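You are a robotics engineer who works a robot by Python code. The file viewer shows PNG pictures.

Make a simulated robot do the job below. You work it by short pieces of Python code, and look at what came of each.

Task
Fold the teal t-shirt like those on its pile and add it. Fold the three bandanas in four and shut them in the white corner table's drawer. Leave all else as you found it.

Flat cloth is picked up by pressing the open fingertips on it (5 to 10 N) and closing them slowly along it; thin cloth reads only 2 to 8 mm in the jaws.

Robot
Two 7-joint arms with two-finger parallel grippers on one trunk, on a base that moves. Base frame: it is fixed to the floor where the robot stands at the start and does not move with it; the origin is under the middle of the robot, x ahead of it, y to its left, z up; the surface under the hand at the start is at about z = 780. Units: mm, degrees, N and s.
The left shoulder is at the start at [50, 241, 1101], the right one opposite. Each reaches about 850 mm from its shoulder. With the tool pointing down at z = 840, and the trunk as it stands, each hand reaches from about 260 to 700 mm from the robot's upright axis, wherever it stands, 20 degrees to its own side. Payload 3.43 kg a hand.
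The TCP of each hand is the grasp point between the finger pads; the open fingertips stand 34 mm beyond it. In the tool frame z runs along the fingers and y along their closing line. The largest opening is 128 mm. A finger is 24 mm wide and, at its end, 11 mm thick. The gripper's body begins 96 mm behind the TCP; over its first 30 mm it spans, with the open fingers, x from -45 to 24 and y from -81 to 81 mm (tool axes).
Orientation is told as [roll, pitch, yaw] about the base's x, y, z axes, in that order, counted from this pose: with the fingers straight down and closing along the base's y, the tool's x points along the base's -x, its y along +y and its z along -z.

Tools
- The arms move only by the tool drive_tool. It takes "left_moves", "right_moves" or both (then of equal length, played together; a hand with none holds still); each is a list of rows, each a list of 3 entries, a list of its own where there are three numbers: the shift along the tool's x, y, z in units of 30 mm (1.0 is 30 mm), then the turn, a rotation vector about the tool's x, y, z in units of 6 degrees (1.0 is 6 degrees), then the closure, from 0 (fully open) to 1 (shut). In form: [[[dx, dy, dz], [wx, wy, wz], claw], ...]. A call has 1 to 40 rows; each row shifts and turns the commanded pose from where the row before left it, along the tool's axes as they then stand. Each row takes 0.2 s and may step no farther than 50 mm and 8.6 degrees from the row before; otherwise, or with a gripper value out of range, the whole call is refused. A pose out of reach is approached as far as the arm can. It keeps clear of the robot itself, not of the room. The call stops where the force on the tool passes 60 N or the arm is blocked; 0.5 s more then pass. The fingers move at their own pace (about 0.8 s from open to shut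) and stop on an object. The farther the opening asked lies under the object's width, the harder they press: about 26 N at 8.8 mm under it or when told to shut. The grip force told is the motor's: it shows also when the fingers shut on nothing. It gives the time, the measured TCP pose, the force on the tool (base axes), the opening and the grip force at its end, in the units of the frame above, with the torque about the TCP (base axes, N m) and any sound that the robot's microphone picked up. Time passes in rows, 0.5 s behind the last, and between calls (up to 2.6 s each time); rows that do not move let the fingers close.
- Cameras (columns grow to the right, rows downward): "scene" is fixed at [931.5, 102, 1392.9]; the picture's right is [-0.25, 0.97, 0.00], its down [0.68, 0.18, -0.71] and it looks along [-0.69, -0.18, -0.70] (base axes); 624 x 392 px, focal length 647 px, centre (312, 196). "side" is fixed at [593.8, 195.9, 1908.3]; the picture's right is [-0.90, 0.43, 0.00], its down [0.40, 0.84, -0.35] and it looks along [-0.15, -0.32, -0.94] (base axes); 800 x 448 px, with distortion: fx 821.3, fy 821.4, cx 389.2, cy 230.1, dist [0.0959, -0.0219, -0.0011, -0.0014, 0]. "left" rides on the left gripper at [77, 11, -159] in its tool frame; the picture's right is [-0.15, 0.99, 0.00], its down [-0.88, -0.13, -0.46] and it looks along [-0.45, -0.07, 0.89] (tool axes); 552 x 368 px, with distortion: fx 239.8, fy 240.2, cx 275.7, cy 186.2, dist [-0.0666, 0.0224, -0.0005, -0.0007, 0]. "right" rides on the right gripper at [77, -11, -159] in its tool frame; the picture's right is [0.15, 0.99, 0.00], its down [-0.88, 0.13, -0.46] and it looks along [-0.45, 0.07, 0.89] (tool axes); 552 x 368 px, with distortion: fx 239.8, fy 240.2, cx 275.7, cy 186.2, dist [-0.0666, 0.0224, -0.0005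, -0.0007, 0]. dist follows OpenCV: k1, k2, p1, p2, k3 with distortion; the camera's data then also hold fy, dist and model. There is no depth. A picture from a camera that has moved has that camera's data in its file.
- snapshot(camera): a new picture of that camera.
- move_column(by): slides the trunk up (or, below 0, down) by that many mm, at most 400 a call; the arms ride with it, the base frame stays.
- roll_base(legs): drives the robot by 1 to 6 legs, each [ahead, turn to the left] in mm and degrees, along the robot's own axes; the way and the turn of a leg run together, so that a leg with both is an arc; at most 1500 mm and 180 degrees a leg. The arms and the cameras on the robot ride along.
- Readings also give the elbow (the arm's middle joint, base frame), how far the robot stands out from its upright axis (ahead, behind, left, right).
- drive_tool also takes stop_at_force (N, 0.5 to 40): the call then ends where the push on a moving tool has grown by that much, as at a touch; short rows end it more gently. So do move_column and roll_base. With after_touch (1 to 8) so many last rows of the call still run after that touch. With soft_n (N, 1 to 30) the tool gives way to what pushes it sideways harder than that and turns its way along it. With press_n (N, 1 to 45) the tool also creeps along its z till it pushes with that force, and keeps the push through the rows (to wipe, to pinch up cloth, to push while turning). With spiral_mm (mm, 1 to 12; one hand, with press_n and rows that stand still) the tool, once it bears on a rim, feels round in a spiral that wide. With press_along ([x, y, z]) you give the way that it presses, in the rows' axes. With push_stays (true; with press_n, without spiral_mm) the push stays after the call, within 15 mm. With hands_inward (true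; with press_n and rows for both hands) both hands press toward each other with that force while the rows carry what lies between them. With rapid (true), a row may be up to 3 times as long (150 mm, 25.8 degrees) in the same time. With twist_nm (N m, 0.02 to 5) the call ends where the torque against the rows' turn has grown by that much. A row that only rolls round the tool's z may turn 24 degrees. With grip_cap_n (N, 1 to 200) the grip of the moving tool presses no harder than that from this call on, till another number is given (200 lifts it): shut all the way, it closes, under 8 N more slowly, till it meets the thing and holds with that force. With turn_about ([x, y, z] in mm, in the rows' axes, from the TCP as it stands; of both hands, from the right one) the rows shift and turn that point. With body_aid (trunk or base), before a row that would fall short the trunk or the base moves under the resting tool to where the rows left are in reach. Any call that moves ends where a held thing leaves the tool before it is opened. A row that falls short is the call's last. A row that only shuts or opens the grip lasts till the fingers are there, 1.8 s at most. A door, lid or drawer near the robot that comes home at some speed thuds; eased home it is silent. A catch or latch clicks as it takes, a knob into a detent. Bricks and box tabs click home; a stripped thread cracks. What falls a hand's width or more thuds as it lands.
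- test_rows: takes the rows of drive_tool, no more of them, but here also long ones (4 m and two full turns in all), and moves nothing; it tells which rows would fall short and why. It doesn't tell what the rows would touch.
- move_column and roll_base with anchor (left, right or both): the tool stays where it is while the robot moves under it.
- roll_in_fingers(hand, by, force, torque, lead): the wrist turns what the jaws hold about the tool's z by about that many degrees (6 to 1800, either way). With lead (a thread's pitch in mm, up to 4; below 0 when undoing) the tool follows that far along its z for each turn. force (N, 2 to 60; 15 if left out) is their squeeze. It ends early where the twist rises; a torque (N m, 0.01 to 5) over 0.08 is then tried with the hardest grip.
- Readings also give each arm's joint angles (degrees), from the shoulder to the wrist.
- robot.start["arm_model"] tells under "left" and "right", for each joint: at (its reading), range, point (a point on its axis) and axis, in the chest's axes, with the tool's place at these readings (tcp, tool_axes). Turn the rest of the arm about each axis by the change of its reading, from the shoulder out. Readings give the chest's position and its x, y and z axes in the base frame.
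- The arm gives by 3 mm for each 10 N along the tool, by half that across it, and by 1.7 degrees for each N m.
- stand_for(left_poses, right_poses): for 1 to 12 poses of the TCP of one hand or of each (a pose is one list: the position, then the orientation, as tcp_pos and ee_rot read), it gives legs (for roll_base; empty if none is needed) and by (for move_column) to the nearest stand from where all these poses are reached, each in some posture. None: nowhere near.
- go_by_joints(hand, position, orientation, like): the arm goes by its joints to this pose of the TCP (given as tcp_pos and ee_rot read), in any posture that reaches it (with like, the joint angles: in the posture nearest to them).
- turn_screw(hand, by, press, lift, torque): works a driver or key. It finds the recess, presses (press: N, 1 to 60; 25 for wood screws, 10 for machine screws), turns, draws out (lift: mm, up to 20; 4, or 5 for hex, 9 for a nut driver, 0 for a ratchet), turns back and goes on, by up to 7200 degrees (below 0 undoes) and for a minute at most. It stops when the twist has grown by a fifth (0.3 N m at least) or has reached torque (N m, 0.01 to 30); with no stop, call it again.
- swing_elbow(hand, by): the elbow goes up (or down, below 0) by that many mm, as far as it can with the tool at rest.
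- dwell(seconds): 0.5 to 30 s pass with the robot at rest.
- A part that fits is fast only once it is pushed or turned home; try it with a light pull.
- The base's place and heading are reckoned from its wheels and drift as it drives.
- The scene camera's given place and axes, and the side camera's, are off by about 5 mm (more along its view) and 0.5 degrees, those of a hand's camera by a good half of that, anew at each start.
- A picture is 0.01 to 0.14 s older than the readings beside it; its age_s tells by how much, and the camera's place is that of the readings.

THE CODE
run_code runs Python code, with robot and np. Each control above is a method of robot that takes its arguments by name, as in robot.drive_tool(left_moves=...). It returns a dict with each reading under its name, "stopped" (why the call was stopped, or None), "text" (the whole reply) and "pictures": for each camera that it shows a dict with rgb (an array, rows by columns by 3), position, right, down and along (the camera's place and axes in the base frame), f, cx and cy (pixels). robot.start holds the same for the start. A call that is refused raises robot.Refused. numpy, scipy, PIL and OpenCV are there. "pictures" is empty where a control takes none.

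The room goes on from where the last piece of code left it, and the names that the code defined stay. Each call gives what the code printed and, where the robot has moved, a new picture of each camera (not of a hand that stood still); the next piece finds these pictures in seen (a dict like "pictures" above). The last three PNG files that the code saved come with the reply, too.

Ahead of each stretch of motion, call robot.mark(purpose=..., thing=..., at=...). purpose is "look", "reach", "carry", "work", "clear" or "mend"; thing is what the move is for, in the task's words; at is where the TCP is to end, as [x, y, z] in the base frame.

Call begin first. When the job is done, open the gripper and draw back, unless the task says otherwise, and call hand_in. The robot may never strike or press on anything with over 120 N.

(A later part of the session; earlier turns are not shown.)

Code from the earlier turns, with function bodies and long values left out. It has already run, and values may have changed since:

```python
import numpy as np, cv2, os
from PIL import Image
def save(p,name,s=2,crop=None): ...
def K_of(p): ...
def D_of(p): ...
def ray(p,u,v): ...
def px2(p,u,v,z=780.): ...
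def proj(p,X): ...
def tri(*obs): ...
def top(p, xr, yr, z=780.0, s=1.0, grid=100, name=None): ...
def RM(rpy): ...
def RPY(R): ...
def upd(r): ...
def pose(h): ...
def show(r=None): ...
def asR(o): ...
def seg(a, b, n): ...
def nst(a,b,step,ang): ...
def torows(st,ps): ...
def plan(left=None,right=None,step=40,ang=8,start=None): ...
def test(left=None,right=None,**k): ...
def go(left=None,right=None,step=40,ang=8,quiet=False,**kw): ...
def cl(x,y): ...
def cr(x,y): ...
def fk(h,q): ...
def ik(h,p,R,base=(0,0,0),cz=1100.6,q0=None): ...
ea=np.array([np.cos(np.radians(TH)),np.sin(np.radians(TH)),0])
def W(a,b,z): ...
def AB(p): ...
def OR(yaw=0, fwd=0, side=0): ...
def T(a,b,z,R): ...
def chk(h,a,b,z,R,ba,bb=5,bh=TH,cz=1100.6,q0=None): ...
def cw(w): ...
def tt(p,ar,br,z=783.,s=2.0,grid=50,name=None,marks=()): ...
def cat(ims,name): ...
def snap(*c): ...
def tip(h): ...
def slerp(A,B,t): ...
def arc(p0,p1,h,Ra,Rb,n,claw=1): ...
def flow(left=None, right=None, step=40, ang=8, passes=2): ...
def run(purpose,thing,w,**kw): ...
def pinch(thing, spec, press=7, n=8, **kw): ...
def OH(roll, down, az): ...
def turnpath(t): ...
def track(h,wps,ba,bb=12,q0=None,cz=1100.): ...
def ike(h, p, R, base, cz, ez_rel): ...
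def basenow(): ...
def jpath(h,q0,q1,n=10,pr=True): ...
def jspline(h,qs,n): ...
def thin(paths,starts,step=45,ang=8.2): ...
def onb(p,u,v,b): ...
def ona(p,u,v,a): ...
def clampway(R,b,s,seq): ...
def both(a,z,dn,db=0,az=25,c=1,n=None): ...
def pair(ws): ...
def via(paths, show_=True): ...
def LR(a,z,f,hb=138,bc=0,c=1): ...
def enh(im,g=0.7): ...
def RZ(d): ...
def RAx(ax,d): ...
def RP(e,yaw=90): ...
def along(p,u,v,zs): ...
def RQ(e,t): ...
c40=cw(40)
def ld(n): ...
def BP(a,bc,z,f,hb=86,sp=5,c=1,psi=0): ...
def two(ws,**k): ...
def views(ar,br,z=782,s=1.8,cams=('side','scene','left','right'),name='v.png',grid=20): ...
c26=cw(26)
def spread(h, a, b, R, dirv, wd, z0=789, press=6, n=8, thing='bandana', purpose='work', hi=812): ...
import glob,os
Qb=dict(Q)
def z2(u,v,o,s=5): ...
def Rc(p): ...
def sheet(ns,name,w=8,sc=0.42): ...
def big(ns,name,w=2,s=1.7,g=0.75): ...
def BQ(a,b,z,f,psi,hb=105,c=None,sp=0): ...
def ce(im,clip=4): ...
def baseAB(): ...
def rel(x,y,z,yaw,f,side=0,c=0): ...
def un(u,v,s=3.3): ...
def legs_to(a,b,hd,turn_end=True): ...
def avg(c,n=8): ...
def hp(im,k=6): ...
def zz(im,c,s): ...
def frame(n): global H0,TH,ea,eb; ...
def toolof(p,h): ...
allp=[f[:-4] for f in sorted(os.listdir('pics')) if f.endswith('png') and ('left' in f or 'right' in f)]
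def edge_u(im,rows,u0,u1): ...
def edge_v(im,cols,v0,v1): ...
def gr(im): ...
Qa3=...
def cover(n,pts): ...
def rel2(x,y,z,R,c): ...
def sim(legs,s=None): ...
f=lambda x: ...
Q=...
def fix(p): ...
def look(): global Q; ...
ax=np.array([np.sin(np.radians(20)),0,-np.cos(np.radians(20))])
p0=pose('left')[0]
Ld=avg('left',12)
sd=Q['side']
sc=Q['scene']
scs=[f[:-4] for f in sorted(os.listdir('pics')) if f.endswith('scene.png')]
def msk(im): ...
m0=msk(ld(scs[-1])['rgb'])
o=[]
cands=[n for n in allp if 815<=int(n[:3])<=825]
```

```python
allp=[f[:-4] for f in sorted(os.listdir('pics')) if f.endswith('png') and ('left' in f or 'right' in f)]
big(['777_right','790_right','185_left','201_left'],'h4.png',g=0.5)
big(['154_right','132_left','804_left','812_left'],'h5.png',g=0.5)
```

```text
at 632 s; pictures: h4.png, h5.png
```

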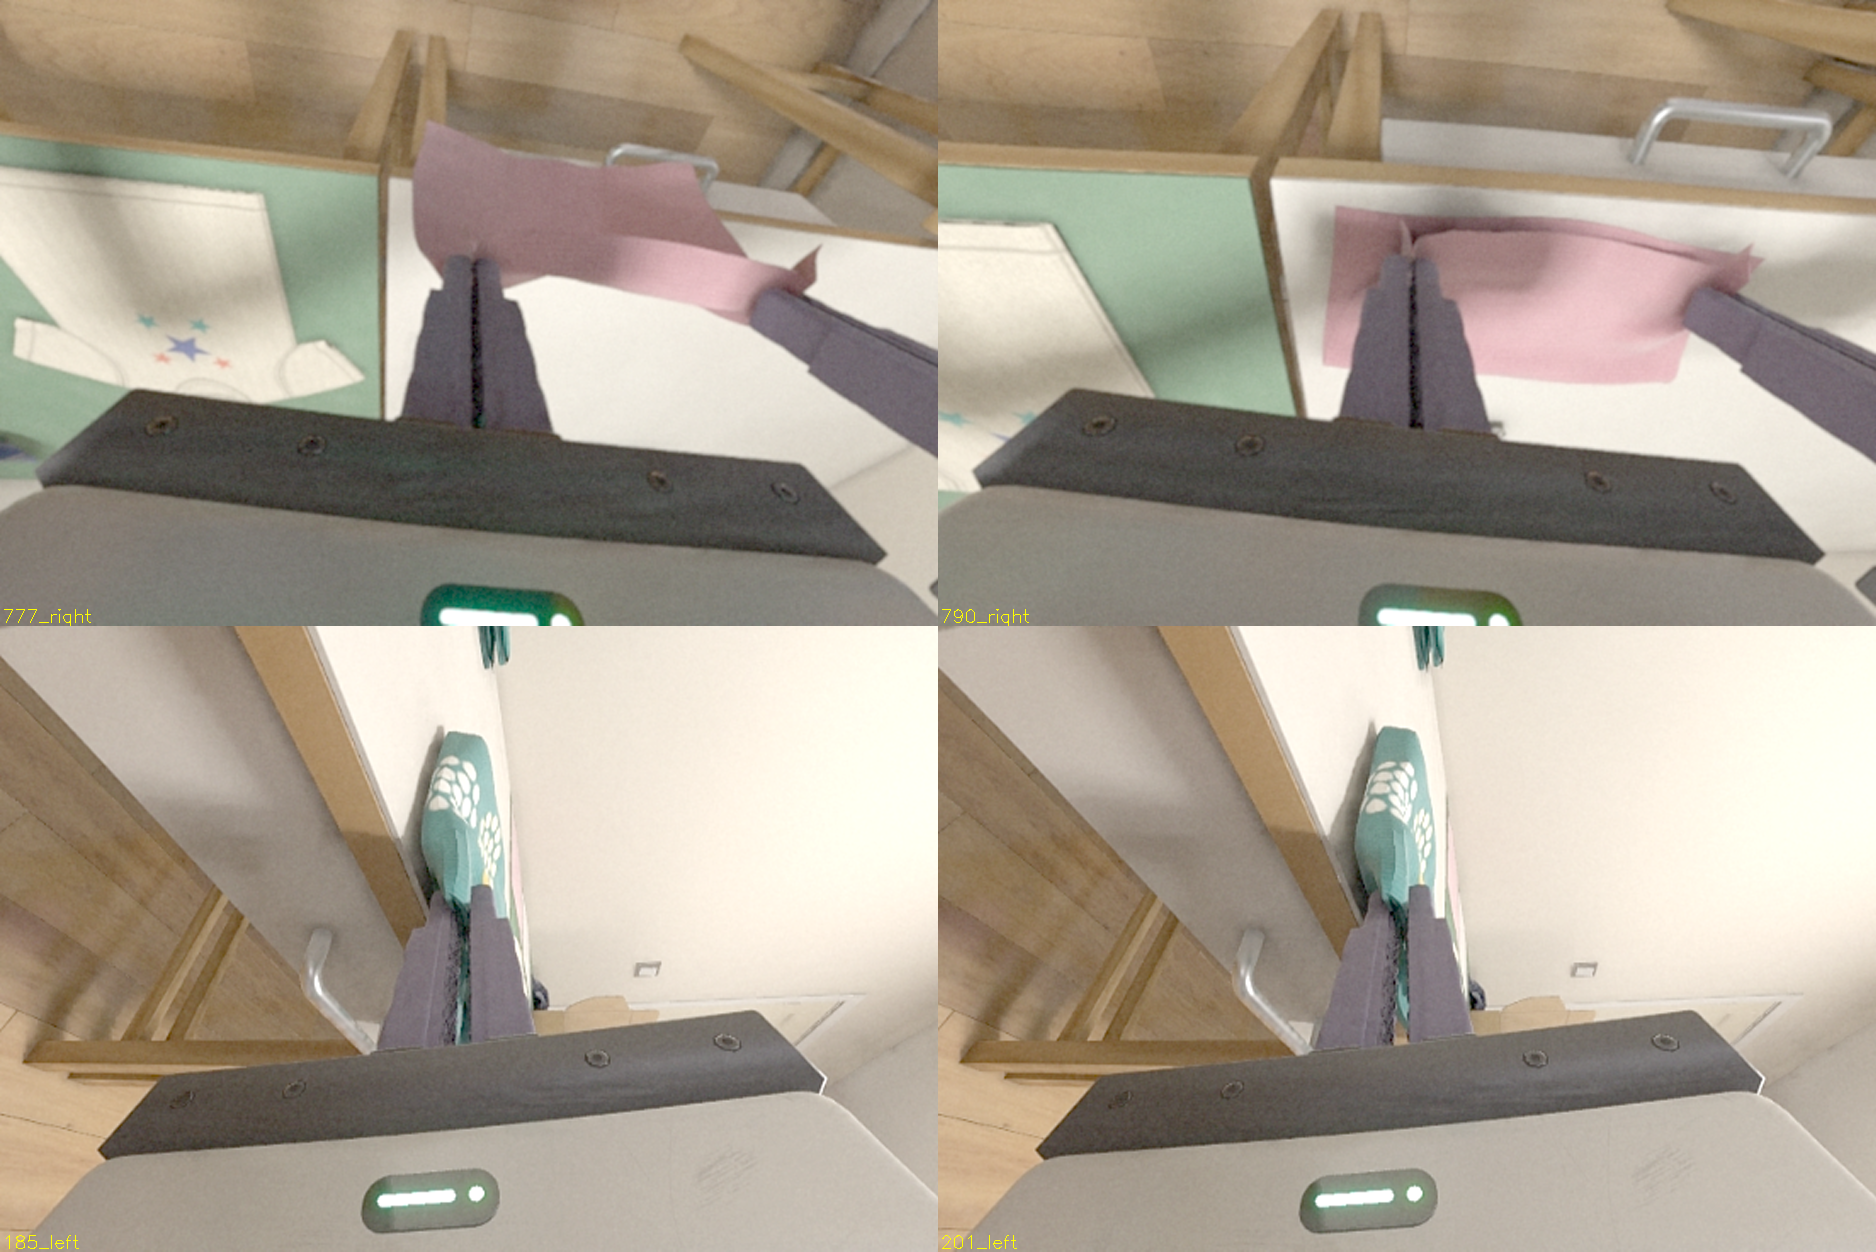

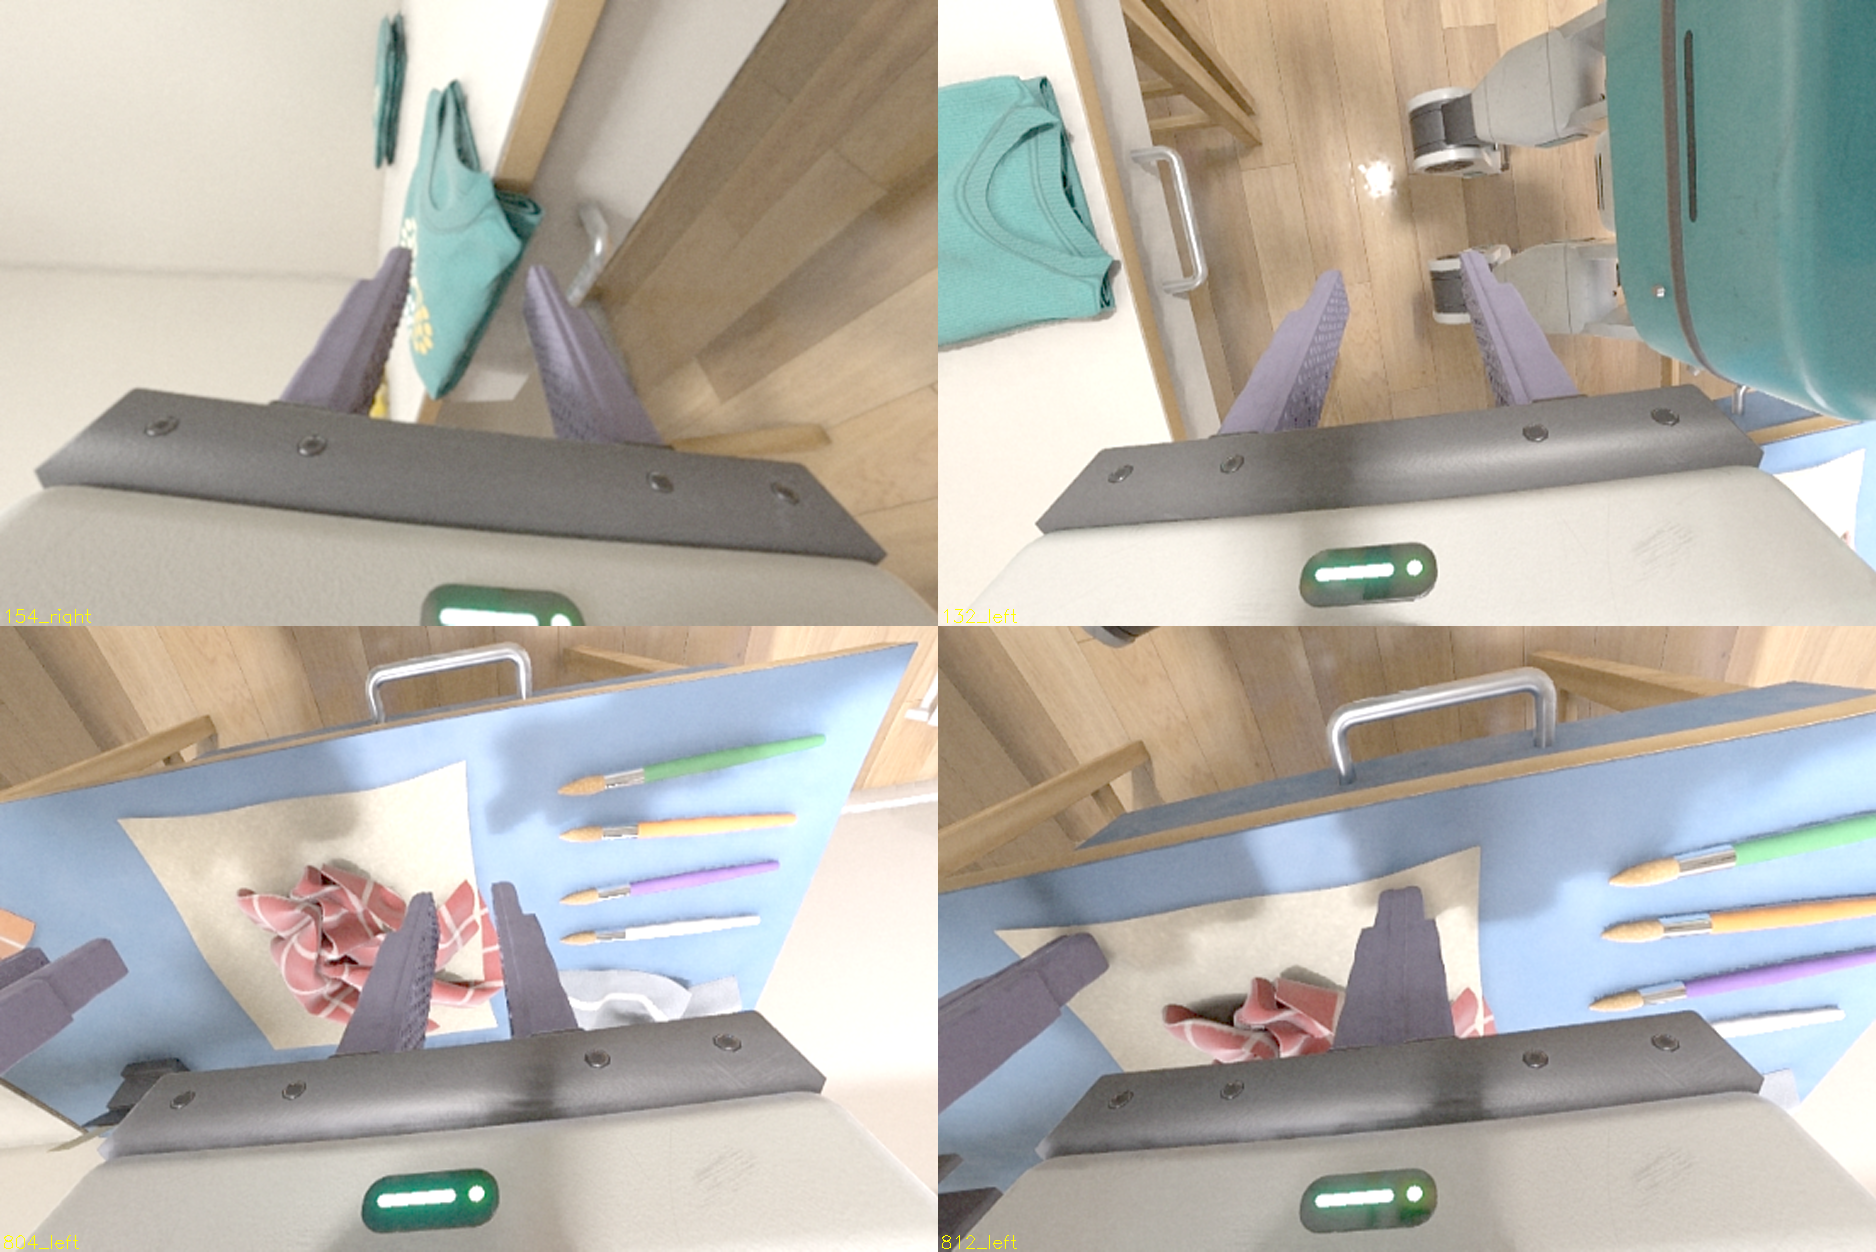

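```python
cat([zz(enh(ld('812_left')['rgb'],0.8),(120,190,340,260),5),zz(enh(ld('605_left')['rgb'],0.7),(20,205,130,275),5)],'s1.png')
cat([zz(enh(ld('819_left')['rgb'],0.9),(120,40,420,190),5)],'s4.png')
cat([zz(enh(Qa3['left']['rgb'],0.6),(150,50,330,140),8)],'s3.png')
```

```text
at 632 s; pictures: s1.png, s4.png, s3.png
```

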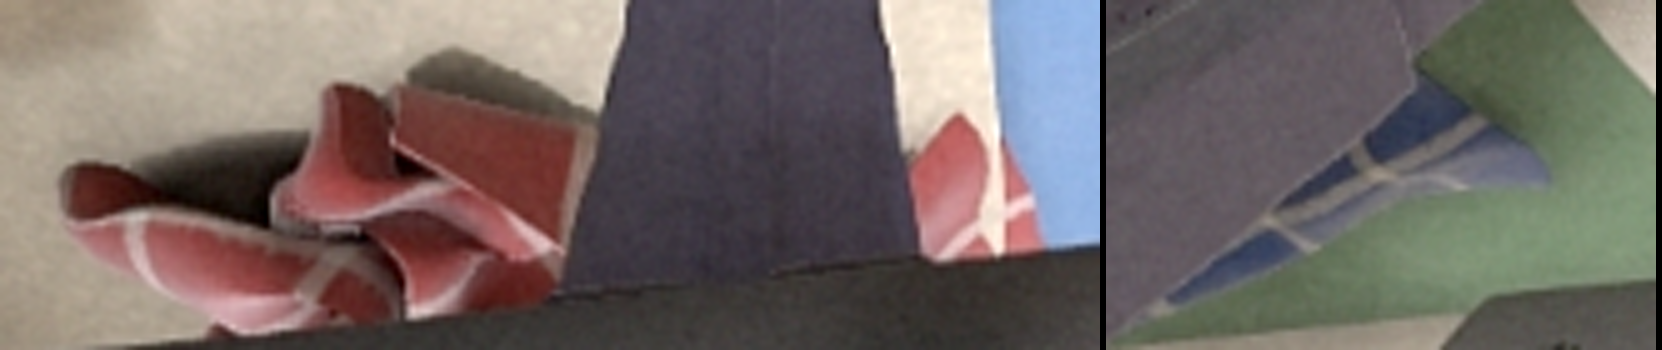

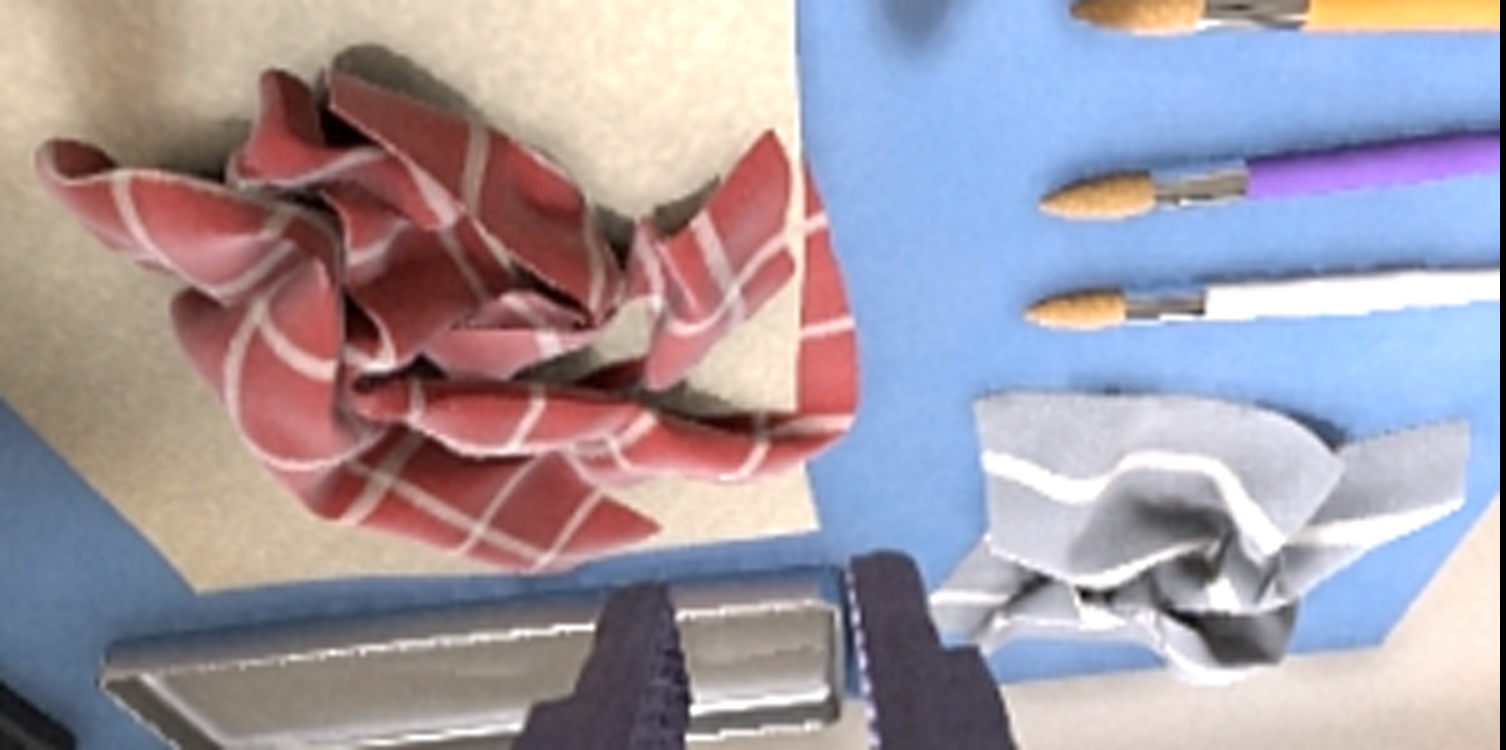

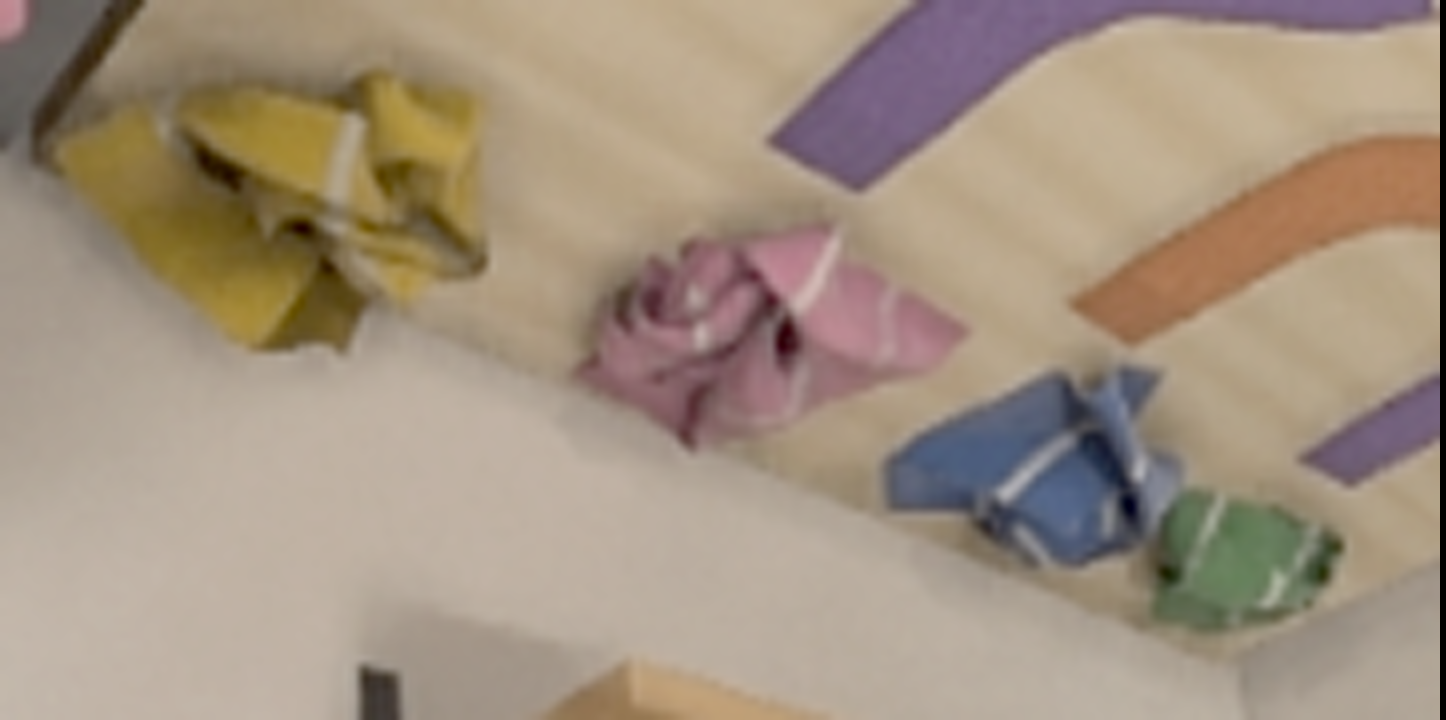

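```python
t0=tip('left');R_=pose('left')[1];Ry=RZ(35)@OR(0,24)
w={'left':[(None,None,c26,2)]}
w2=flow(left=[(T(*(t0-60*ax),R_),R_,c26),(T(-225,30,860,OR(-60,15)),OR(-60,15),c40),(T(-80,330,950,RZ(20)@OR(0,20)),RZ(20)@OR(0,20),c40),(T(50,490,930,Ry),Ry,c40)],step=40)
w2['left']=[(p,R,c26 if i<2 else c) for i,(p,R,c) in enumerate(w2['left'])]
w['left']+=w2['left']
r=run('reach','yellow checked bandana',w)
if r:
    Ly=avg('left',8);Image.fromarray(zz(Ly['rgb'],(130,30,450,250),5)).save('s2.png')
```

```text
NOT RUN left hand would fall short: row 4, 5, 6, 7, 8, 9 (row 4: joint 4 at its end (1 is at the shoulder); short by 21.0 mm and 0.0 degrees; another posture of the arm reaches the last pose; with body_aid the robot looks for a place from which the rows are in reach)
at 632 s; pictures: scene, side
```

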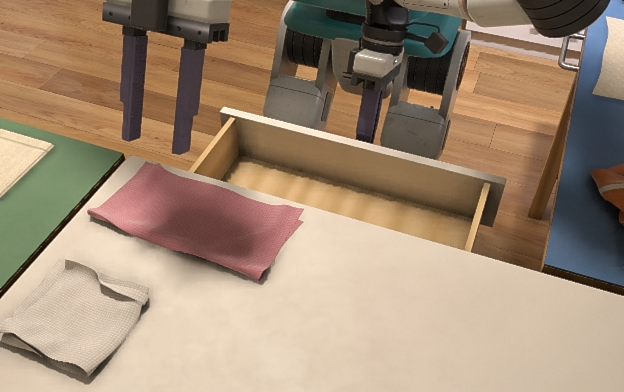

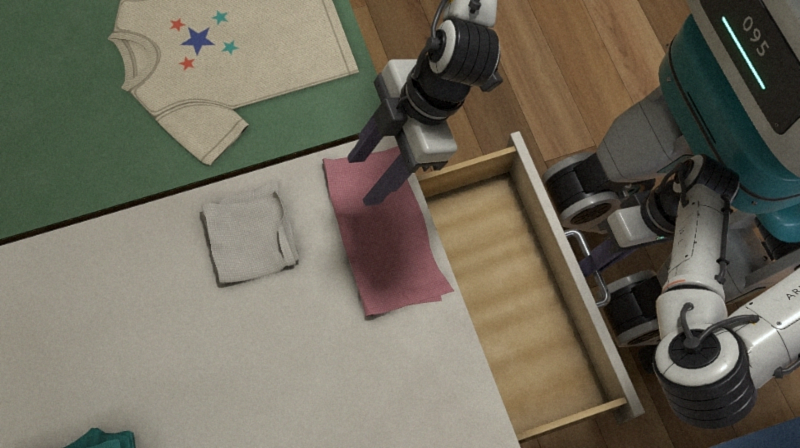

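```python
def wp(a,b,z,R,c): return (T(a,b,z,R),R,c)
w={'left':[(None,None,c26,2)]}
w2=flow(left=[wp(-227,-10,725,OR(-90,14),c26),wp(-226,-10,790,OR(-90,4),c26),wp(-140,60,865,OR(-70,6),c40),wp(-50,320,940,RZ(20)@OR(0,16),c40),wp(50,490,930,Ry,c40)],step=36,passes=1)
w2['left']=[(p,R,c26 if i<3 else c) for i,(p,R,c) in enumerate(w2['left'])]
w['left']+=w2['left']
r=run('reach','yellow checked bandana',w)
if r:
    Ly=avg('left',8);Image.fromarray(zz(Ly['rgb'],(130,30,450,250),5)).save('s2.png')
```

```text
t 638.6 stopped: None base [-127.7, -84.3, -8.7] chest [-130.6, -85.6, 1101.2]
  left [498.0, 408.5, 958.5] [0.8, -23.2, 25.2] F [0.4, 0.5, -0.3] w 39.7 gf 0.0 q [113.7, 68.3, -109.9, 72.3, 82.8, -76.7, 37.8] el [119.0, 405.0, 1148.0]
  right [427.6, -241.4, 940.1] [0.2, -26.9, -8.8] F [-0.2, -0.3, -1.1] w 54.1 gf 0.1 q [118.5, 17.6, -119.2, 91.6, 90.9, -61.2, 73.6] el [138.0, -447.0, 1236.0]
  > left joints allow a turn about the tool's z of: [210.0, -130.0]
  > stops so far: 1
tips [ 48.5 490.3 927.3] [  88.7 -170.2  909.8]
left noise 6.130385485809432
at 639 s; pictures: scene, left, side, s2.png
```

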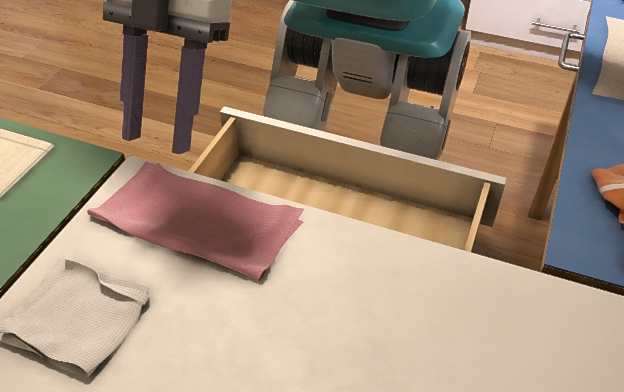

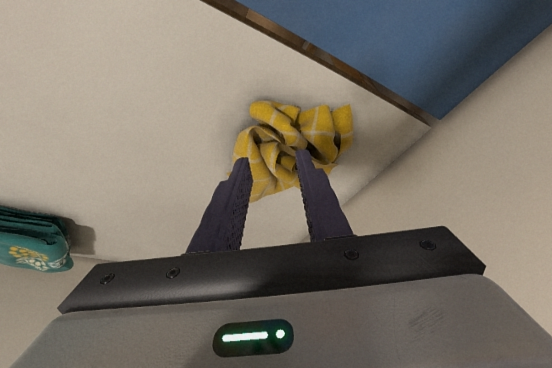

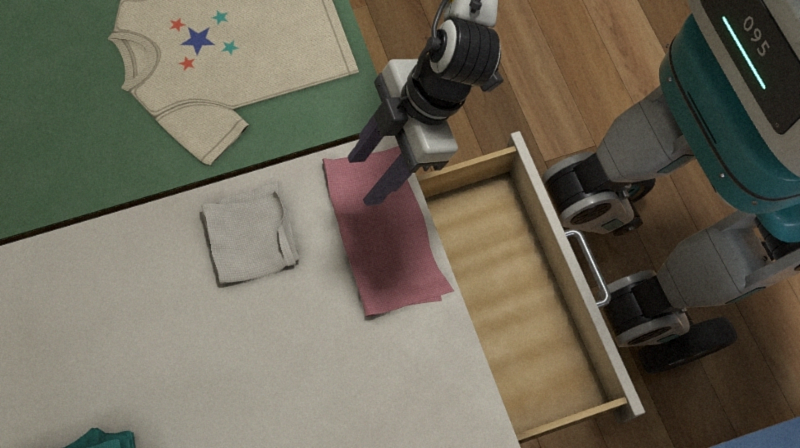

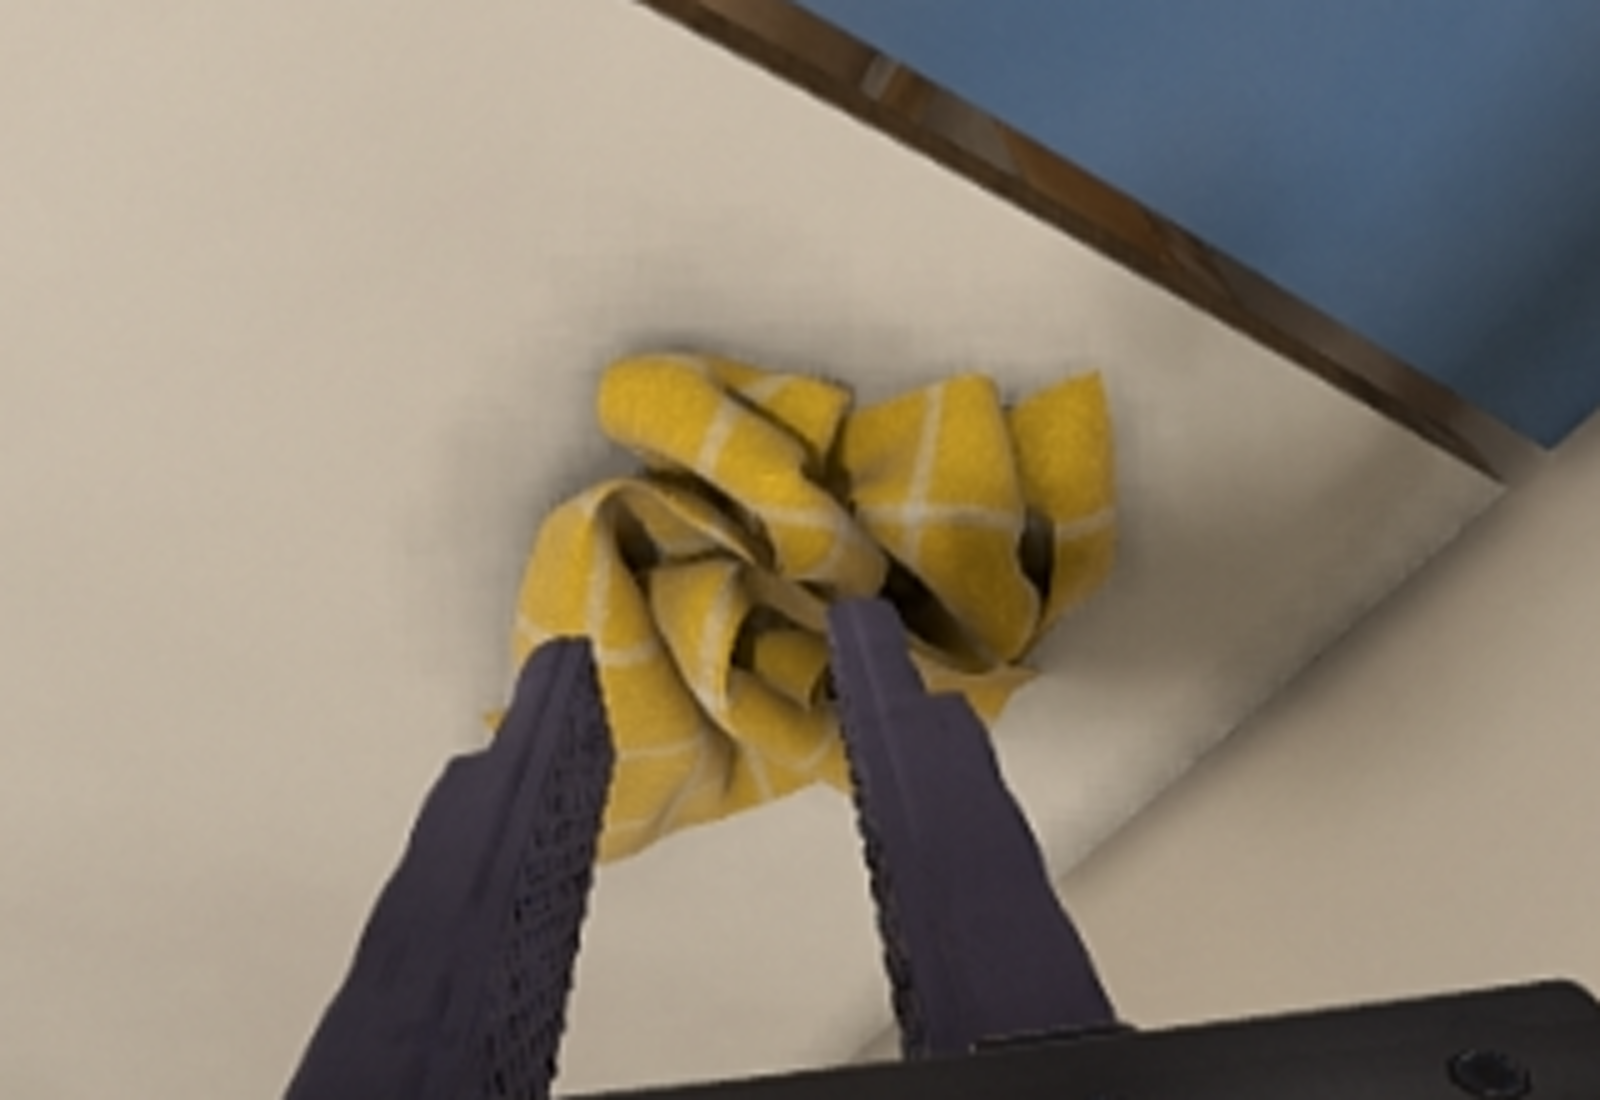

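```python
L5=fix(ld('005_left'))
for nm,pn,po in (('cross',(313,133),(388.4,37.4)),('lobe end',(251,110),(349.4,24)),('arch',(255,127),(349.4,37)),('corner',(350,104.5),(411.6,17)),('lobe cross',(282,132.5),(375,37))):
    X,e=tri((Ly,*pn),(L5,*po));print(nm,AB(X),np.round(e,1))
```

```text
cross [ 58.4 557.  840.4] [2.7 2.7]
lobe end [ 74.1 479.3 816. ] [1.2 1.2]
arch [ 95.  494.1 816.8] [1.7 1.7]
corner [ 15.9 590.4 815.2] [2.9 2.9]
lobe cross [ 59.6 511.9 865.4] [4.5 4.5]
at 639 s; pictures: none, as the robot has not moved
```

```python
Ry2=RZ(35)@OR(0,26)
r=run('reach','yellow checked bandana',{'left':[wp(62,500,880,Ry2,c40)]},step=30,quiet=True)
r=run('reach','yellow checked bandana',{'left':[wp(78,512,798,Ry2,c40)]},step=12,stop_at_force=5)
Ly2=avg('left',4);Image.fromarray(zz(Ly2['rgb'],(110,30,470,260),4)).save('s1.png')
```

```text
tips [ 62.  499.8 879.8] [  88.7 -170.3  909.7]
t 643.4 stopped: None base [-127.6, -84.3, -8.7] chest [-130.6, -85.6, 1101.8]
  left [529.0, 424.8, 828.1] [0.2, -26.1, 25.5] F [-2.9, -0.4, -0.7] w 39.7 gf 0.1 q [96.5, 64.4, -113.3, 64.1, 83.6, -54.3, 39.1] el [144.0, 392.0, 1111.0]
  right [427.7, -241.5, 940.0] [0.2, -26.9, -8.8] F [0.2, 0.3, -1.0] w 54.1 gf 0.1 q [118.5, 17.6, -119.2, 91.6, 90.8, -61.2, 73.7] el [138.0, -447.0, 1237.0]
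  > left joints allow a turn about the tool's z of: [210.0, -130.0]
  > stops so far: 1
tips [ 77.9 512.  797.6] [  88.8 -170.3  909.7]
left noise 3.1727625326003617
at 643 s; pictures: scene, left, side, s1.png
```

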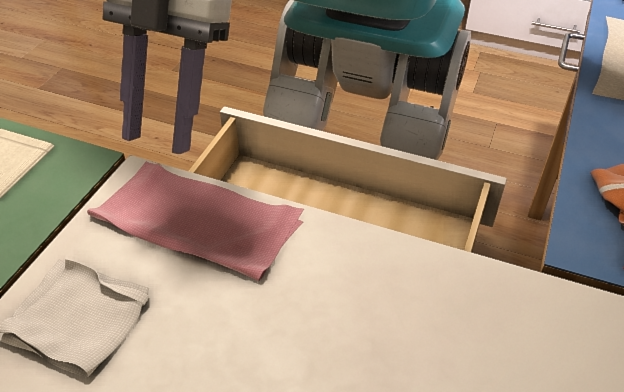

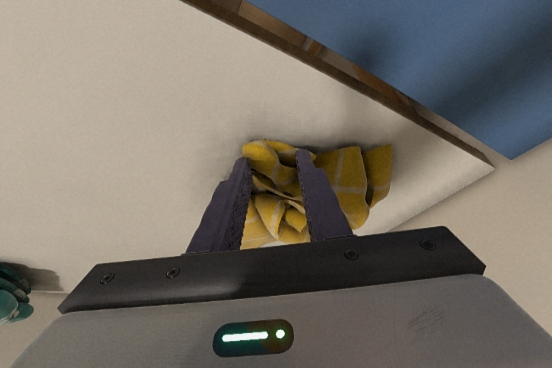

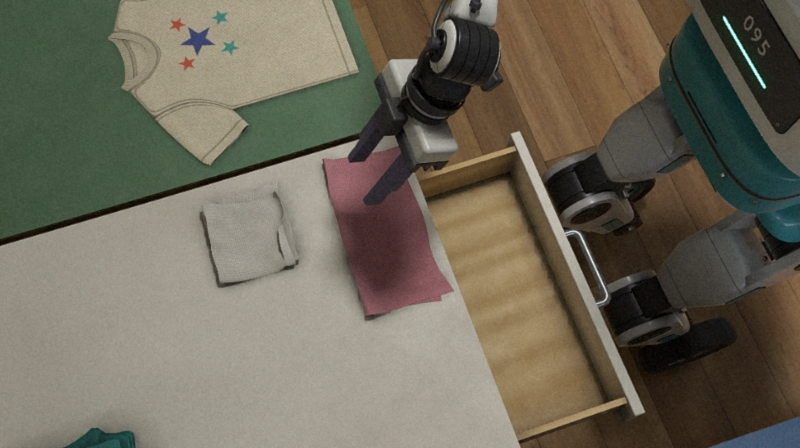

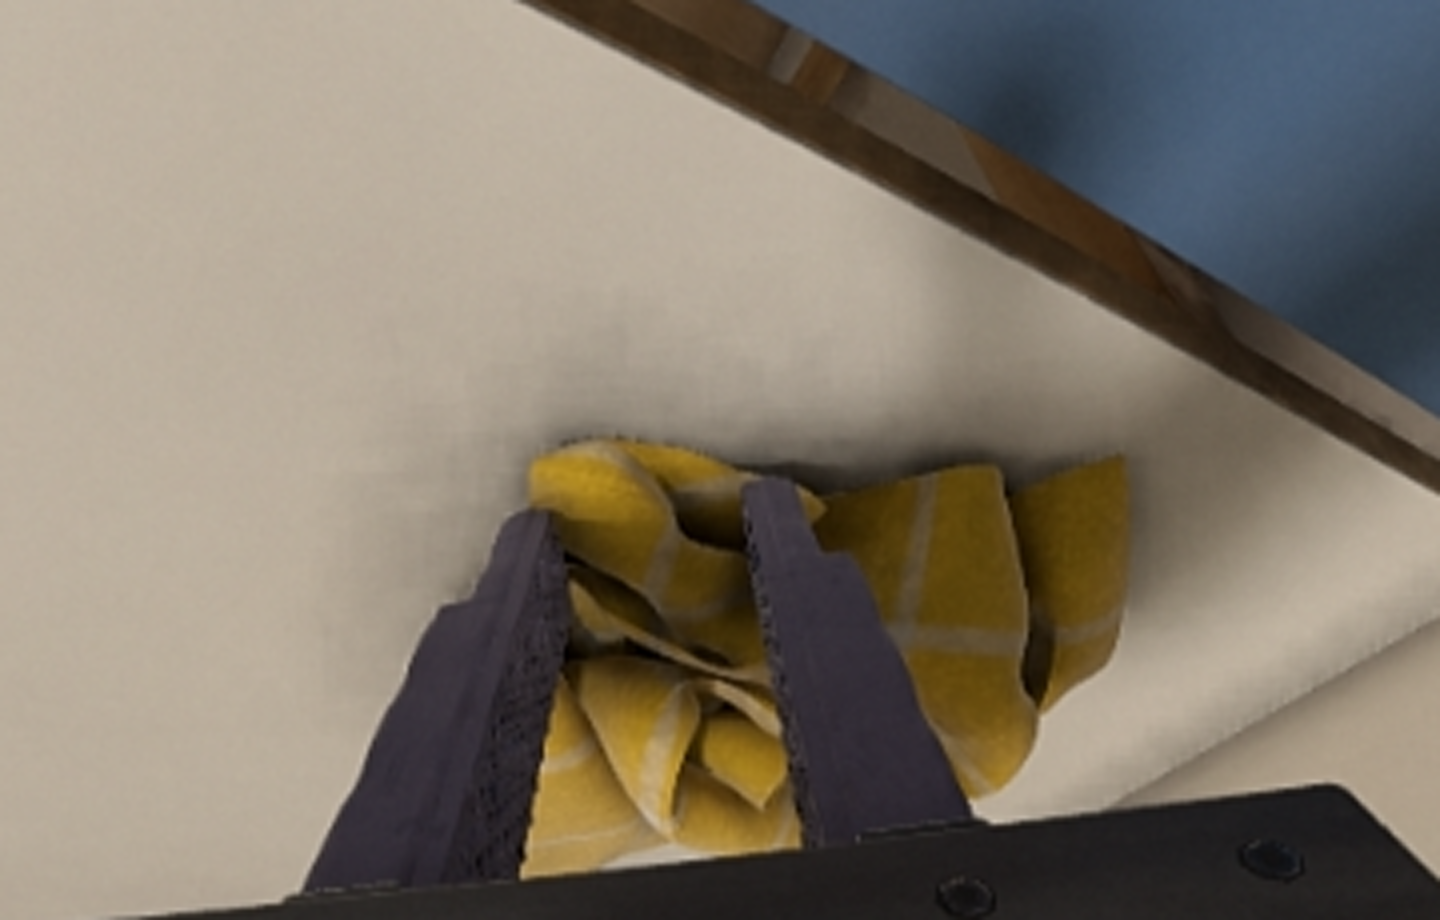

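```python
r=run('reach','yellow checked bandana',{'left':[(None,None,1,6),(None,None,1,2)]})
Ly3=avg('left',4);cat([zz(Ly2['rgb'],(180,100,420,260),3.8),zz(Ly3['rgb'],(180,100,420,260),3.8)],'s2.png')
```

```text
t 646.2 stopped: None base [-127.6, -84.3, -8.7] chest [-130.5, -85.6, 1101.8]
  left [529.1, 424.6, 828.2] [0.2, -26.1, 26.0] F [-1.4, -0.9, -0.3] w 6.7 gf 20.8 q [96.5, 64.3, -113.4, 64.1, 83.4, -54.4, 39.9] el [144.0, 391.0, 1111.0]
  right [427.7, -241.5, 940.0] [0.2, -26.9, -8.8] F [0.2, 0.2, -0.9] w 54.1 gf 0.0 q [118.5, 17.6, -119.2, 91.6, 90.8, -61.2, 73.7] el [138.0, -447.0, 1237.0]
  > left joints allow a turn about the tool's z of: [210.0, -130.0]
  > stops so far: 1
tips [ 78.  511.9 797.7] [  88.8 -170.3  909.7]
left noise 10.957896662723098
at 646 s; pictures: scene, left, side, s2.png
```

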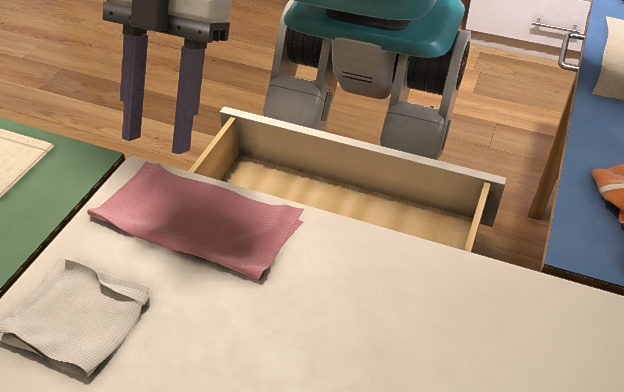

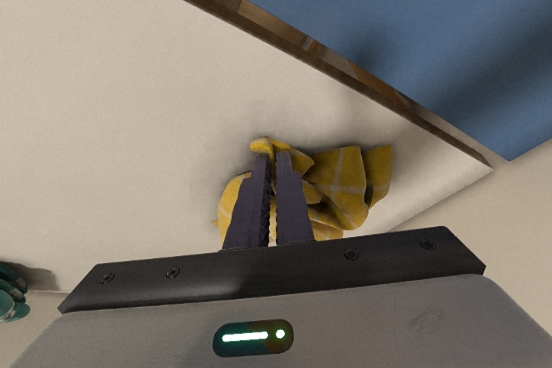

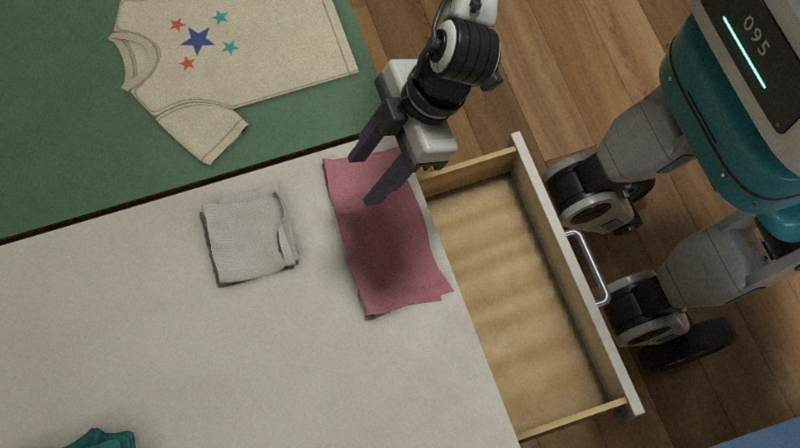

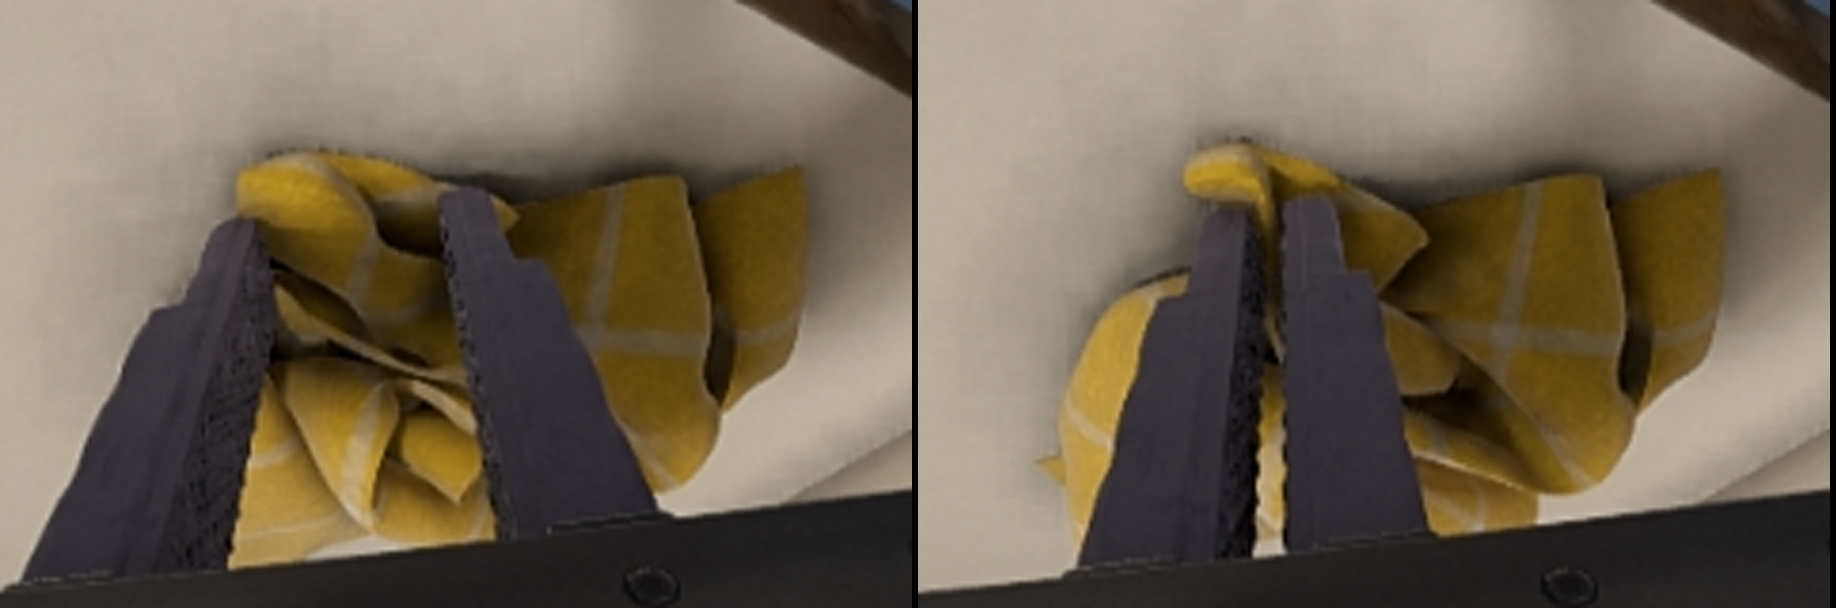

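```python
Rr_=RZ(85)@OR(0,8)
w={'left':[(None,None,c40,3)]}
w2=flow(left=[wp(55,497,870,Ry2,c40),wp(-60,470,960,RZ(50)@OR(0,18),c40),wp(-330,470,950,RZ(75)@OR(0,10),c40),wp(-470,465,900,Rr_,c40)],step=38)
w['left']+=w2['left']
r=run('reach','red checked bandana',w)
if r:
    Lr=avg('left',8);Image.fromarray(zz(Lr['rgb'],(110,30,470,260),4.5)).save('s1.png')
```

```text
NOT RUN left hand would fall short: row 21 (row 21: joint 2, 6 at its end (1 is at the shoulder); short by 16.0 mm and 1.0 degrees; another posture of the arm reaches the last pose; with body_aid the robot looks for a place from which the rows are in reach)
at 646 s; pictures: scene, side
```

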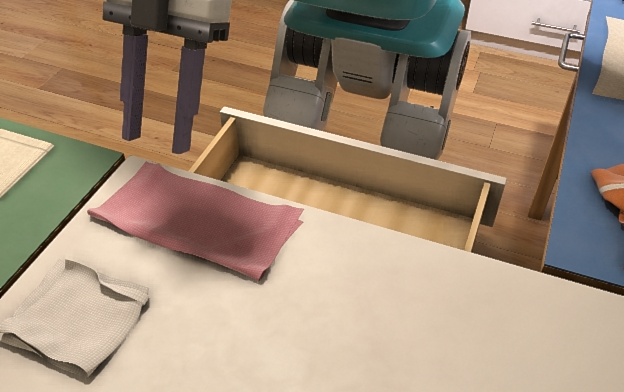

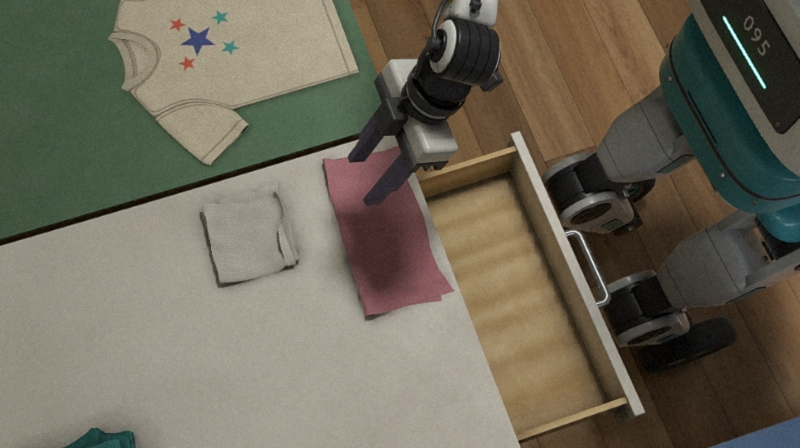

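```python
for nm,R_ in (('a',OR(75,-15,8)),('b',OR(80,-25,10)),('c',OR(60,-20,0))):
    w2=flow(left=[wp(55,497,870,Ry2,c40),wp(-60,470,960,RZ(50)@OR(0,18),c40),wp(-330,490,940,slerp(RZ(60)@OR(0,10),R_,0.6),c40),wp(-455,490,890,R_,c40),wp(-485,500,800,R_,c40)],step=38)
    print(nm,robot.test_rows(**plan(left=w2['left'],step=48,ang=8.4))['text'][:250])
frame('white');im=tt(Qb['left'],(-680,-400),(360,620),800,3.0,grid=20);im2=tt(ld('819_left'),(-680,-400),(360,620),800,3.0,grid=20);frame('w2');cat([im,im2],'s3.png')
```

```text
a every row is in reach
b every row is in reach
c every row is in reach
at 646 s; pictures: scene, side, s3.png
```

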